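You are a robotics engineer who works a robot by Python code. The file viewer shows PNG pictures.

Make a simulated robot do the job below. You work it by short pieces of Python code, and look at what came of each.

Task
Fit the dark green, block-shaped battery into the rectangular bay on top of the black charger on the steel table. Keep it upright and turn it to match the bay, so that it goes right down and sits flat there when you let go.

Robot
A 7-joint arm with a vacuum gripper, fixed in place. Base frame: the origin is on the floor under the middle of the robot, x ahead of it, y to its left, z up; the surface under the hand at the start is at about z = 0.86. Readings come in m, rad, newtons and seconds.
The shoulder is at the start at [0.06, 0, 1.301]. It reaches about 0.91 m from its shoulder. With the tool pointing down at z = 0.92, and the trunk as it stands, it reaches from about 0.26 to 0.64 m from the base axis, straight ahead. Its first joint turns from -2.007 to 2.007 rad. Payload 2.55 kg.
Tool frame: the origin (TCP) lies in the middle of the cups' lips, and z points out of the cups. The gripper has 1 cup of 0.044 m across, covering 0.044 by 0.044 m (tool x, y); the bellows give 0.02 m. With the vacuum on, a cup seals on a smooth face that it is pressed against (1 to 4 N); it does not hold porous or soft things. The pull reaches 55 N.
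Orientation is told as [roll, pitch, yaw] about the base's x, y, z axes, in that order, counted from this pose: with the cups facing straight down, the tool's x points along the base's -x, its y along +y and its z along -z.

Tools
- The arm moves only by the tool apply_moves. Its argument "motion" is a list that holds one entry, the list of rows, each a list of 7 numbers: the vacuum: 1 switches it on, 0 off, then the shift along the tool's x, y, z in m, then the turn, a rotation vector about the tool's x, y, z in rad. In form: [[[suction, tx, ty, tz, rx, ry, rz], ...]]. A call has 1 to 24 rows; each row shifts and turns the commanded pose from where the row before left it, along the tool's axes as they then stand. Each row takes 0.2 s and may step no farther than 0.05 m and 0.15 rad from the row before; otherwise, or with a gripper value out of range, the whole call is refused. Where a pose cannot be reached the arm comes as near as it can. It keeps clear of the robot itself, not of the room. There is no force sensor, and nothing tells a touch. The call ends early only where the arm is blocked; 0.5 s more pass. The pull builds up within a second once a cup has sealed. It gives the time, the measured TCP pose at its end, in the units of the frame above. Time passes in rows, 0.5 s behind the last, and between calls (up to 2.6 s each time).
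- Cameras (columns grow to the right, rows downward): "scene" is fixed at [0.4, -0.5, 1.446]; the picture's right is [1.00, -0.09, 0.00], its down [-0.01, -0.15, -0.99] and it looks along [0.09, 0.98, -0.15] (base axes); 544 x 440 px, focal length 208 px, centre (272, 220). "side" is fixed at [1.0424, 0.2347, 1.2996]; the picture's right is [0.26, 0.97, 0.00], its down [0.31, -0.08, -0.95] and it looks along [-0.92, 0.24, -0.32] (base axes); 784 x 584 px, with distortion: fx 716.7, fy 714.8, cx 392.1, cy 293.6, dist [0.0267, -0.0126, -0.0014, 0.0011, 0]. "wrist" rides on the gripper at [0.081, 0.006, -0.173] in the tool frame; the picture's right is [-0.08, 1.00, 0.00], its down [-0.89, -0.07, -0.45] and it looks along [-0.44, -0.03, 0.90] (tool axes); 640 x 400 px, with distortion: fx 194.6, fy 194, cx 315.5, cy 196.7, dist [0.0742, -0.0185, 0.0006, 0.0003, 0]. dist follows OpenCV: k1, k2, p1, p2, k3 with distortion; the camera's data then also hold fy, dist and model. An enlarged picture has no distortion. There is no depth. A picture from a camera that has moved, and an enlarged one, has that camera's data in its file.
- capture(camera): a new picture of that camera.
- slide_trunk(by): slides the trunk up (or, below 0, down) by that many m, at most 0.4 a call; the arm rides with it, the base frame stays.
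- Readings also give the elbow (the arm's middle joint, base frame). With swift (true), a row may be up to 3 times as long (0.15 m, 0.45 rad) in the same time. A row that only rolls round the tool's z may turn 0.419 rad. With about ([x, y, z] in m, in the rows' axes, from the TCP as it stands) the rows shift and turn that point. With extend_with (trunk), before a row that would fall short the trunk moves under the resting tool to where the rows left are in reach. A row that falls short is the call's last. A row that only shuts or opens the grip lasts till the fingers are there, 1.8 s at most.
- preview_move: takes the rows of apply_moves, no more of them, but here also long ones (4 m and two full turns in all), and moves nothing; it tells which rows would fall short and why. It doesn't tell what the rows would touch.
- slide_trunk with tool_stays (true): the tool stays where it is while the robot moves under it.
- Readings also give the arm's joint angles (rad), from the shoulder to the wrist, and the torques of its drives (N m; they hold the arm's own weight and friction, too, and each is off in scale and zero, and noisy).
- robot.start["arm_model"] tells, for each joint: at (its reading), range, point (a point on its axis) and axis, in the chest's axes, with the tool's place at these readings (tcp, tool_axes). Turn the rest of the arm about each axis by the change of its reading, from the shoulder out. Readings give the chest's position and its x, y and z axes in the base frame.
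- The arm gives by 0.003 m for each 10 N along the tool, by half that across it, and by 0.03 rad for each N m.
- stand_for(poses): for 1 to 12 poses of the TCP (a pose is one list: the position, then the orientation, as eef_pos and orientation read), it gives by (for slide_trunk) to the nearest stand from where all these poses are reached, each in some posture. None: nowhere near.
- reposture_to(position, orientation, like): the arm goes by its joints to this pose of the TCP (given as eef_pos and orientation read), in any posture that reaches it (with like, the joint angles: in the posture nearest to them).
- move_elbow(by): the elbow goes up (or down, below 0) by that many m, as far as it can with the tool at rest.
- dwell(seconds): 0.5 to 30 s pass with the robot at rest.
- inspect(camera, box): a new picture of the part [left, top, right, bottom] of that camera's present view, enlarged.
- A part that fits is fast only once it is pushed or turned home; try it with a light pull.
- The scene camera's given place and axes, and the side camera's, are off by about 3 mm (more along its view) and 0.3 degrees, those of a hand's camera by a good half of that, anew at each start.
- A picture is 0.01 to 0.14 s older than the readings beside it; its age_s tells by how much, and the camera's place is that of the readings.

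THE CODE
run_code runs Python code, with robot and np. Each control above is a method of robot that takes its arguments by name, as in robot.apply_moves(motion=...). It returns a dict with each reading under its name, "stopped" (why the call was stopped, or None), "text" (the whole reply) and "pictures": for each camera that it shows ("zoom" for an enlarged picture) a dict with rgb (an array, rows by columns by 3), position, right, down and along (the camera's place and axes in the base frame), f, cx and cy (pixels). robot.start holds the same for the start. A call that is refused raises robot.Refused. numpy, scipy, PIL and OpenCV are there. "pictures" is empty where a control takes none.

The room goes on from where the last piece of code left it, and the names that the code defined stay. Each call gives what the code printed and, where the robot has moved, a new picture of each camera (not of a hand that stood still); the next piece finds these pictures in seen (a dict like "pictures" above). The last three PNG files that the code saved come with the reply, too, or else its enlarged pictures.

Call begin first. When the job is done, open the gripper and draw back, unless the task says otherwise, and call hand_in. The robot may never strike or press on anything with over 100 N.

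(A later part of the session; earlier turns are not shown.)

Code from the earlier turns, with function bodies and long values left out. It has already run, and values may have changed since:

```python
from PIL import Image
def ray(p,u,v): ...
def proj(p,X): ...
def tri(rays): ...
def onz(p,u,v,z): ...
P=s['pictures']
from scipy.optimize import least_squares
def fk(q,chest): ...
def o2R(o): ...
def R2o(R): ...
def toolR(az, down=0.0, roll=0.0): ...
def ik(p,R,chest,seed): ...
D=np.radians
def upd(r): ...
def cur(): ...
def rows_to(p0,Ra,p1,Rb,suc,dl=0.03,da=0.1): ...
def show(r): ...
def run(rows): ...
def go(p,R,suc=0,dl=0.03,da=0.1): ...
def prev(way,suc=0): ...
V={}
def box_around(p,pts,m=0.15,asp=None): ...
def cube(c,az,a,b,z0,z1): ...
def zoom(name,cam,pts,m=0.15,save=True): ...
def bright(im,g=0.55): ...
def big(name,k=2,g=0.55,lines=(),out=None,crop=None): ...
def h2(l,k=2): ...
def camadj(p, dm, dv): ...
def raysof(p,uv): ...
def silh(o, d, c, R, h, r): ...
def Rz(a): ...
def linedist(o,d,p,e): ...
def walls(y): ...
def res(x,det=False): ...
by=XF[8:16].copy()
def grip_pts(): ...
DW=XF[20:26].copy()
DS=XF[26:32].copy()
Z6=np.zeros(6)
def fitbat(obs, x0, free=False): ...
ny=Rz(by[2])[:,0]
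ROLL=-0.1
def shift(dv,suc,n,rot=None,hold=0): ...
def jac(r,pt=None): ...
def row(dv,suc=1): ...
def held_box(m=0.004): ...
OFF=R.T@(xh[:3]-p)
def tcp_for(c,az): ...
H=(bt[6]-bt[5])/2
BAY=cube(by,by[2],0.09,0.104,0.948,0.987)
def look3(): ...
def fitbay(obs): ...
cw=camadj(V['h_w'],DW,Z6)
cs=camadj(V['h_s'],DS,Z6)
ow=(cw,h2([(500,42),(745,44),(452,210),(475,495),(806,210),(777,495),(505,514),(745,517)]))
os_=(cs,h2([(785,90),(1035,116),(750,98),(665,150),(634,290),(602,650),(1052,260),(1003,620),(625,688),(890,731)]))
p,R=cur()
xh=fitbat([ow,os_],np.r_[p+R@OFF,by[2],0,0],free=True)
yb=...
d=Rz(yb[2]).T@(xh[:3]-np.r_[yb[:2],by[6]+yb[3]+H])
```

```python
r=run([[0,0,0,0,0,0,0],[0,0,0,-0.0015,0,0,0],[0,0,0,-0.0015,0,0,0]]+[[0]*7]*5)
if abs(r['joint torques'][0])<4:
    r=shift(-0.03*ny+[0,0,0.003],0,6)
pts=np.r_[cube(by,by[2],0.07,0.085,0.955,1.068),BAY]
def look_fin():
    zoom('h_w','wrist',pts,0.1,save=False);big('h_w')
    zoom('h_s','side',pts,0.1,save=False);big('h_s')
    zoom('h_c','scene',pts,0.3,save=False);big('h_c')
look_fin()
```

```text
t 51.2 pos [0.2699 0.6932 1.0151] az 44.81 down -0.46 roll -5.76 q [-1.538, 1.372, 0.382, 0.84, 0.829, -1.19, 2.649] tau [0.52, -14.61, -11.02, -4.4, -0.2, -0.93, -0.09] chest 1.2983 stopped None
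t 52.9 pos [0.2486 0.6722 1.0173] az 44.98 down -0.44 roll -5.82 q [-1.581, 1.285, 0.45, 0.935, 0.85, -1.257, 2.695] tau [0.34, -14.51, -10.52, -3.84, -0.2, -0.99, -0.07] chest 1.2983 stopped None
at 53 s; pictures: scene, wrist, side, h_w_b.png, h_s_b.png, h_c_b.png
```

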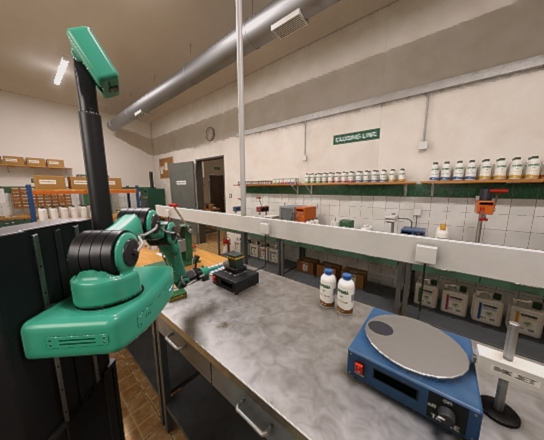

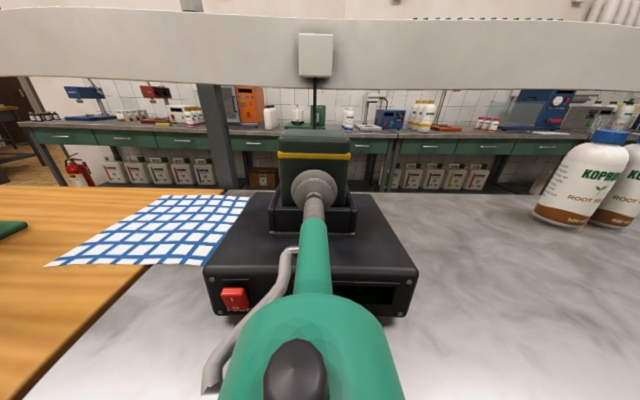

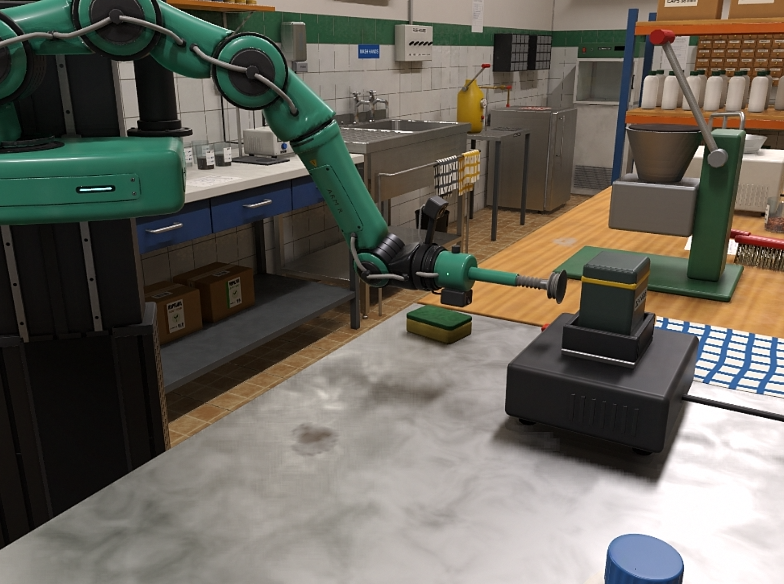

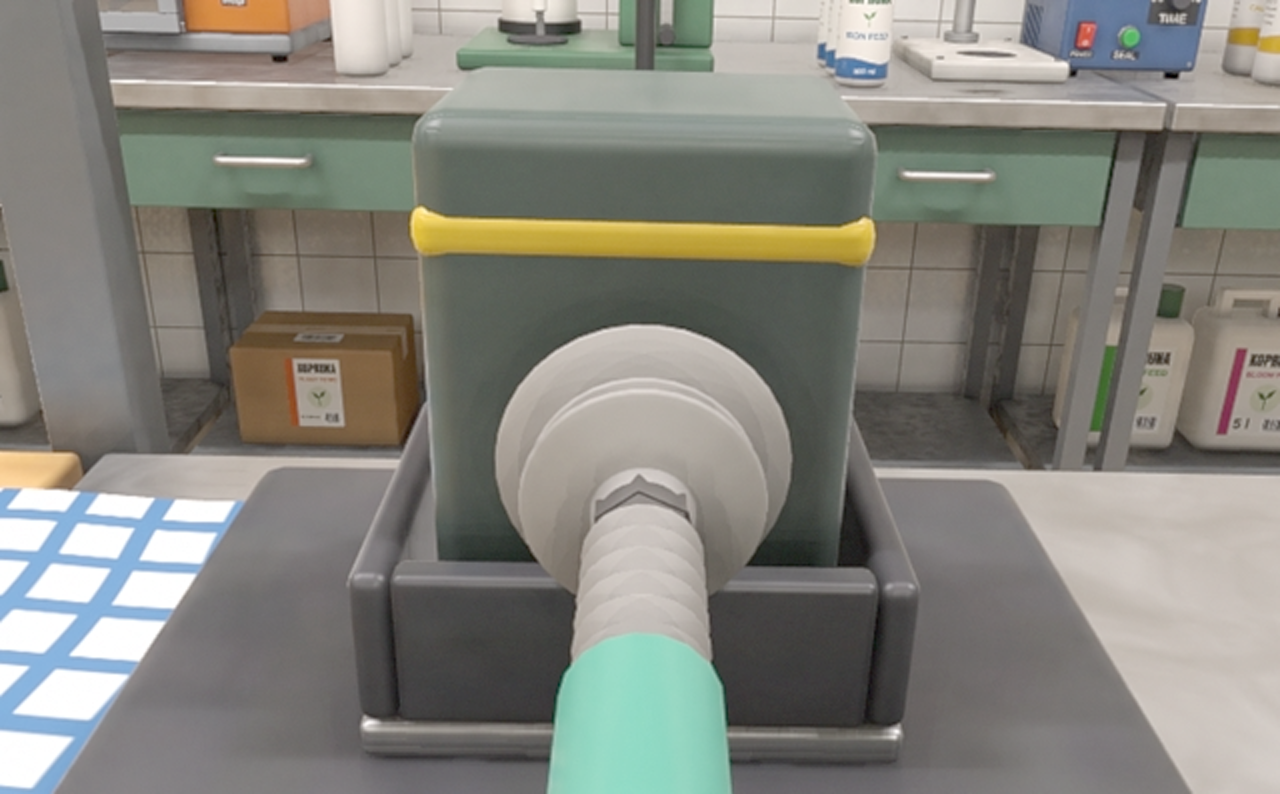

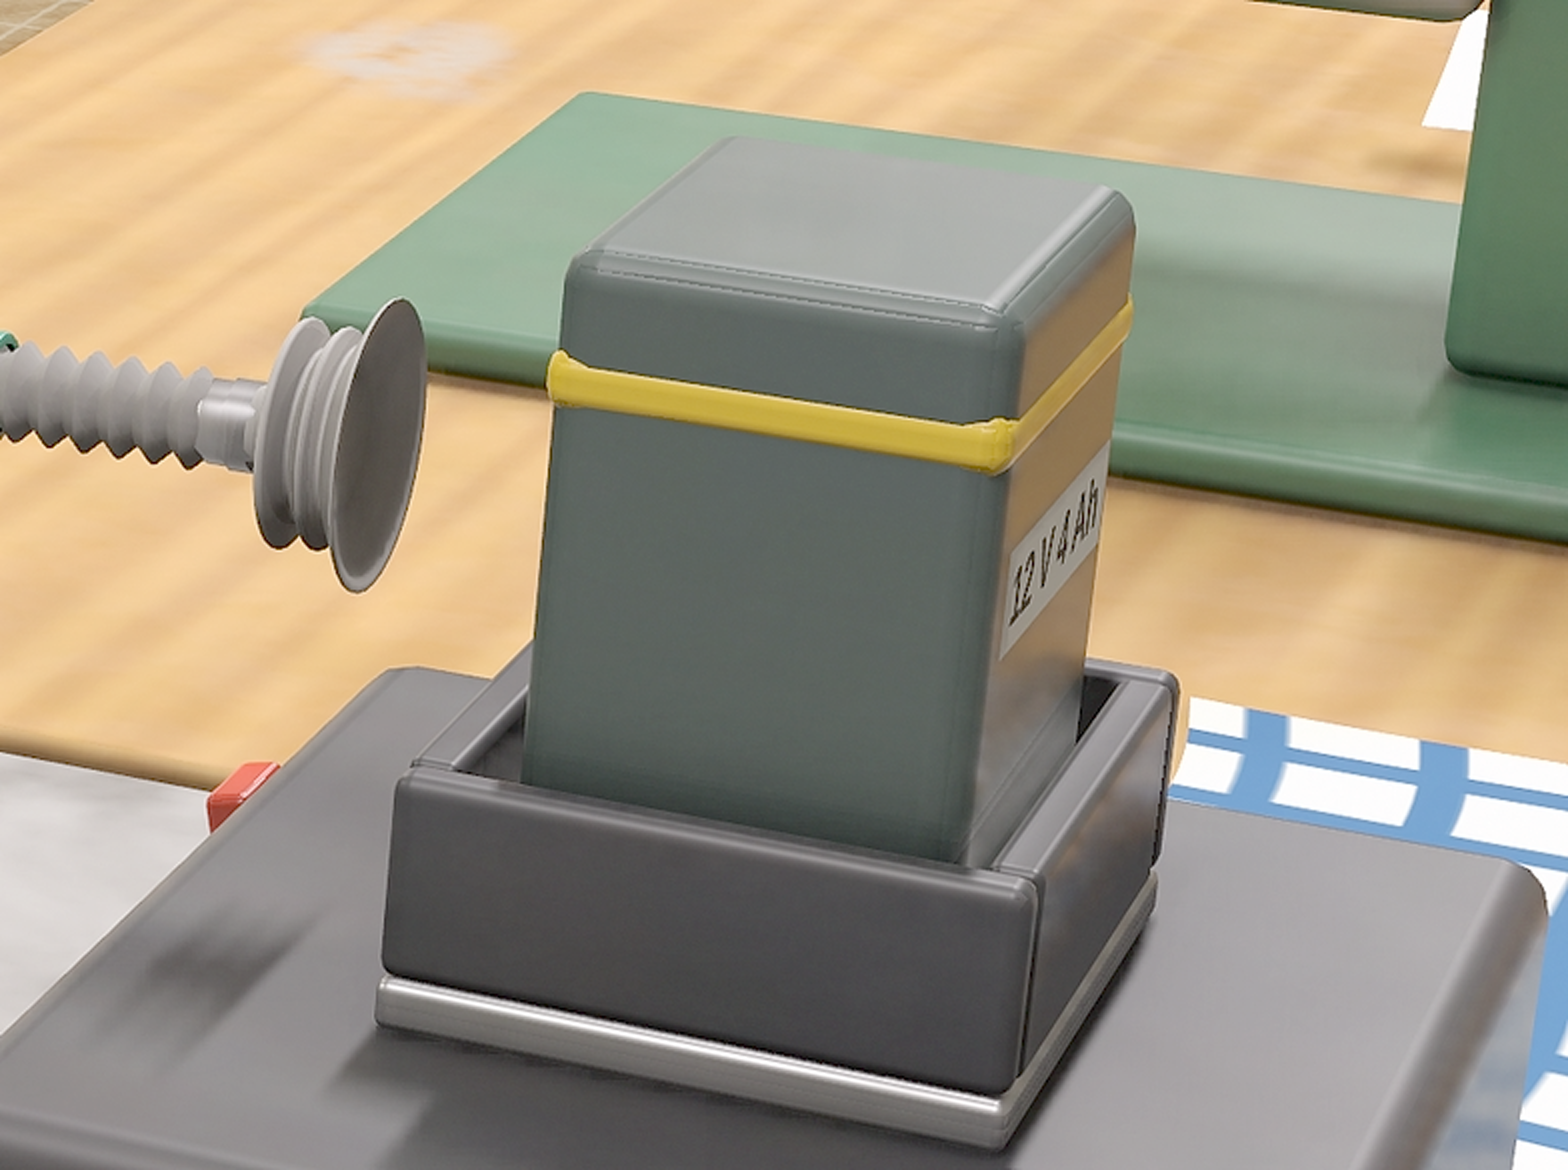

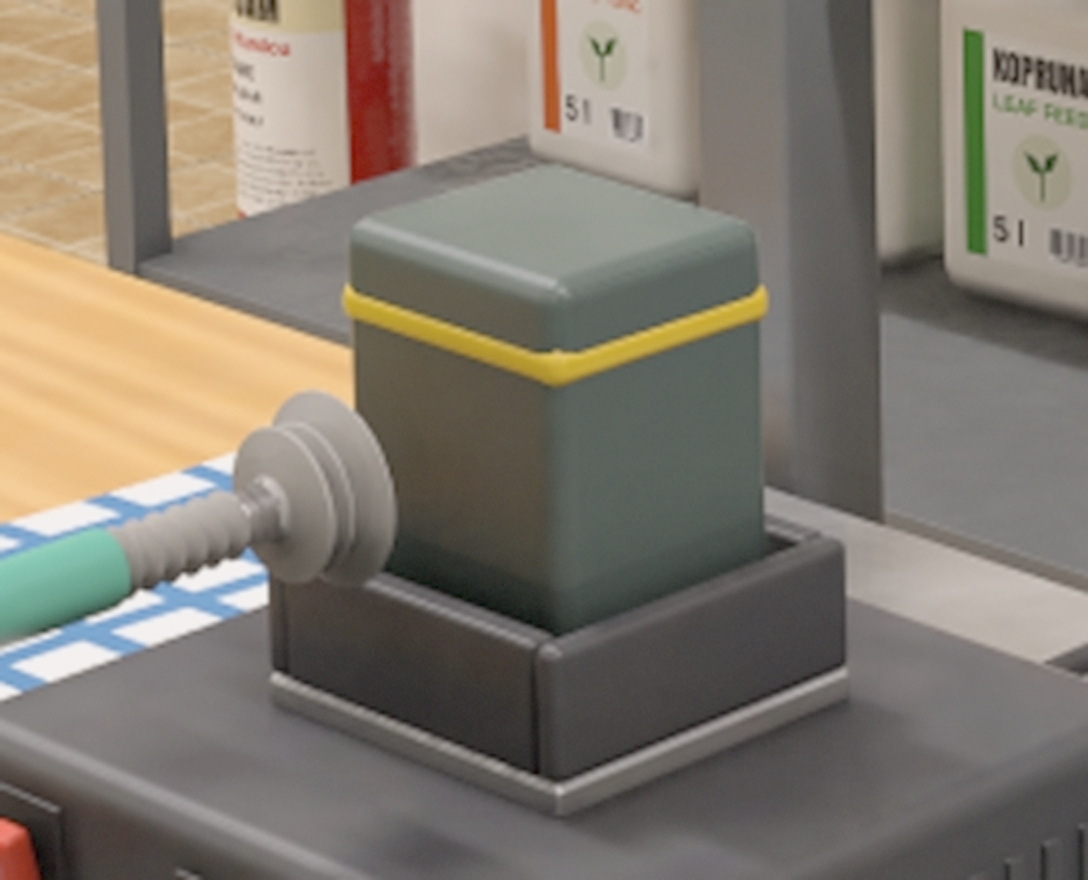

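```python
cw=camadj(V['h_w'],DW,Z6);cs=camadj(V['h_s'],DS,Z6)
ow=(cw,h2([(490,69),(800,73),(420,270),(437,550),(865,280),(838,555)]))
os_=(cs,h2([(750,136),(1095,183),(712,145),(590,246),(551,420),(522,770),(1122,360),(1086,655)]))
xh=fitbat([ow,os_],np.r_[by[:2],by[6]+H,by[2],0,0],free=True)
d=Rz(yb[2]).T@(xh[:3]-np.r_[yb[:2],by[6]+yb[3]+H]);print('battery - bay (n,l,z above seat)',d,'daz',np.degrees(xh[3]-yb[2]))
p,R=cur()
w=[(p-0.015*ny+[0,0,0.10],R),([0.33,0.55,1.18],toolR(D(40),D(15),ROLL))]
prev(w)
for a,b in w: go(a,b,dl=0.02)
upd(robot.dwell(seconds=2))
zoom('f_w','wrist',pts,0.5);zoom('f_s','side',pts,0.8)
Sd=robot.capture(camera='side')['pictures']['side'];Sc=robot.capture(camera='scene')['pictures']['scene']
a=np.abs(Sd['rgb'].astype(int)-P['side']['rgb'].astype(int)).max(2);b=np.abs(Sc['rgb'].astype(int)-P['scene']['rgb'].astype(int)).max(2)
im=np.zeros((584,784+544),np.uint8);im[:,:784]=np.clip(a*3,0,255);im[:440,784:]=np.clip(b*3,0,255);Image.fromarray(im).save('diff.png')
```

```text
fit [0.295  0.7178 1.0091] az,roll,pitch [44.7132 -0.1048  0.2756] max res mm 0.8008883287057714 sd [0.0002 0.0001 0.0002 0.0051 0.0039 0.0049]
battery - bay (n,l,z above seat) [ 0.0018 -0.0017 -0.0012] daz -0.12899199758931873
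every row is in reach
t 54.6 pos [0.2366 0.6608 1.1172] az 44.91 down -0.35 roll -5.94 q [-1.604, 0.911, 0.532, 1.211, 0.878, -1.251, 2.672] tau [0.34, -14.42, -11.0, -3.44, -0.22, -1.08, -0.06] chest 1.2983 stopped None
t 56.8 pos [0.3306 0.549  1.1812] az 39.98 down 15.07 roll -5.53 q [-1.389, 0.34, 0.585, 1.714, 0.86, -0.946, 2.66] tau [0.87, -10.23, -10.96, -4.23, -0.19, -0.94, -0.12] chest 1.2989 stopped None
at 59 s; pictures: scene, wrist, side, f_w.png, f_s.png, diff.png
```

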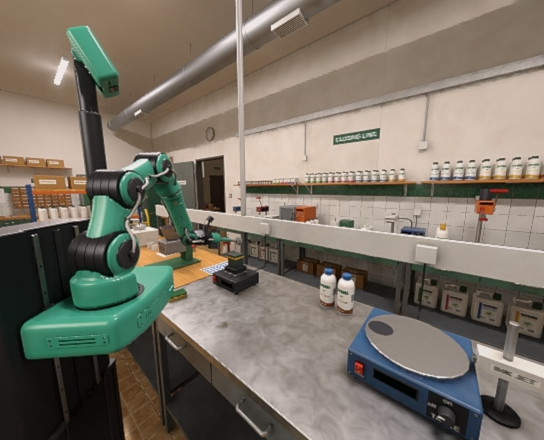

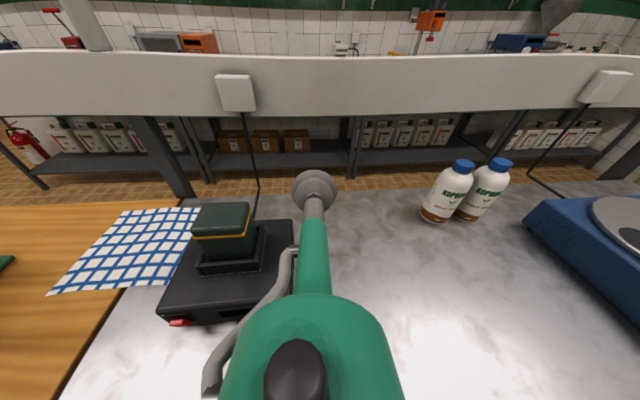

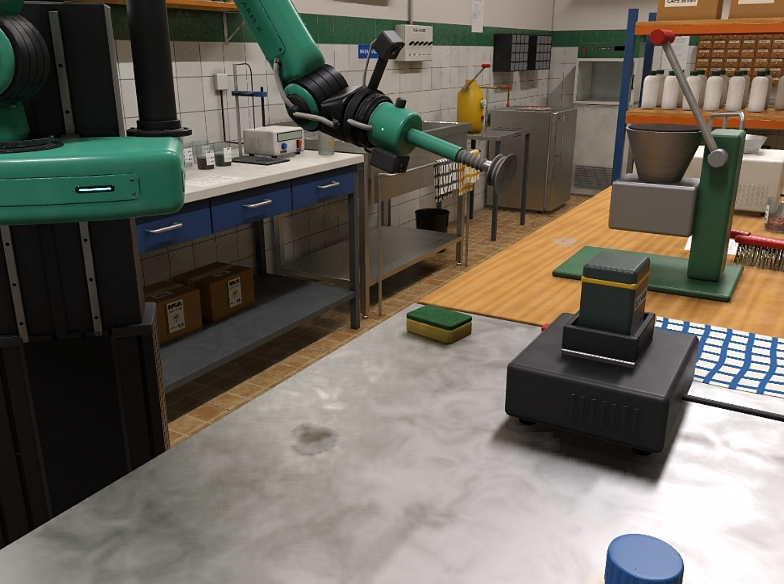

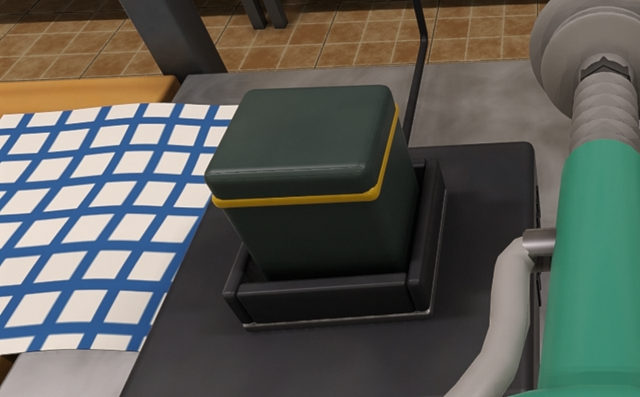

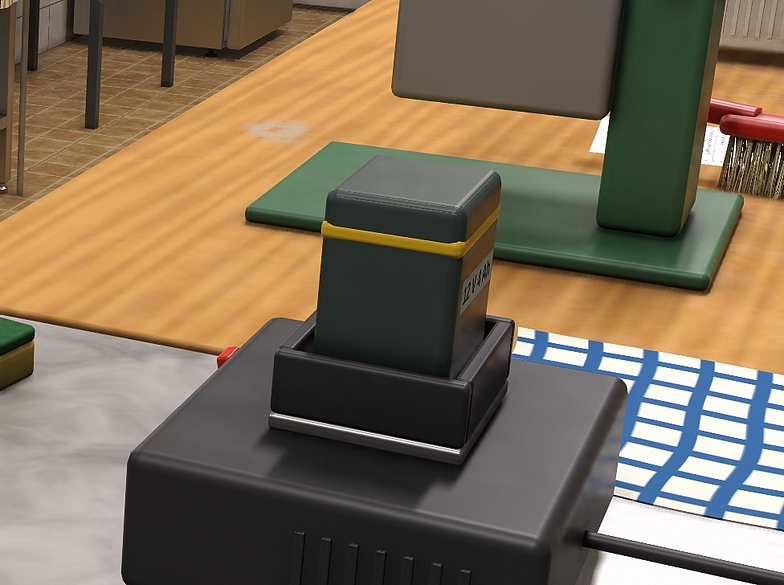

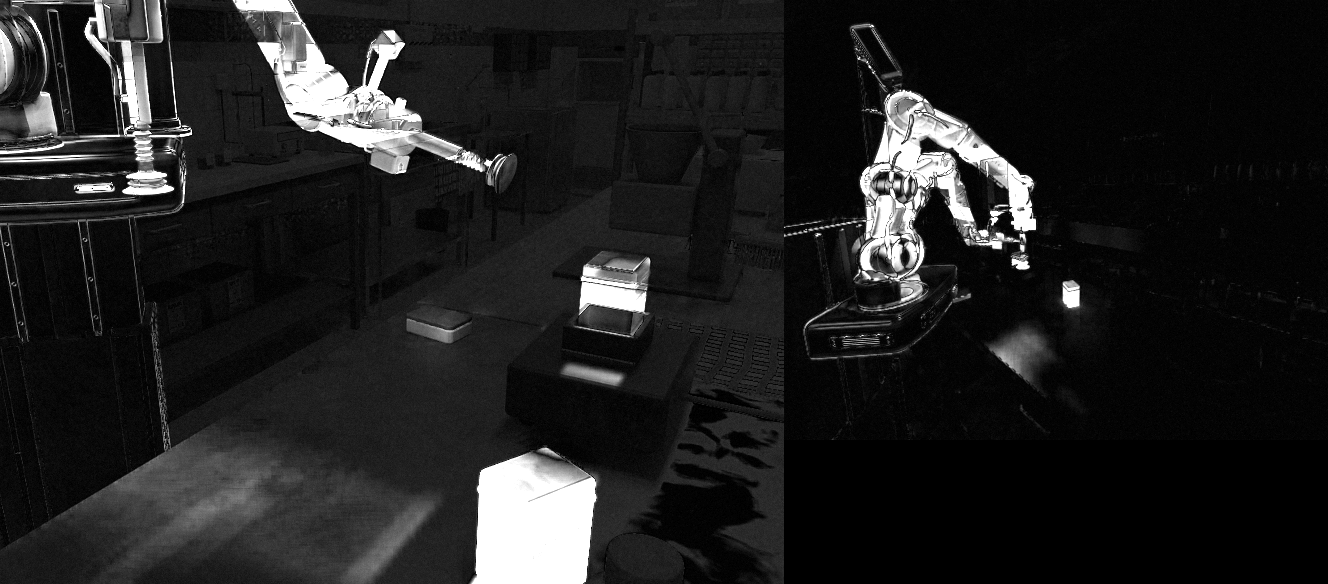

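Request:
hand_in()

```text
Handed in.
```

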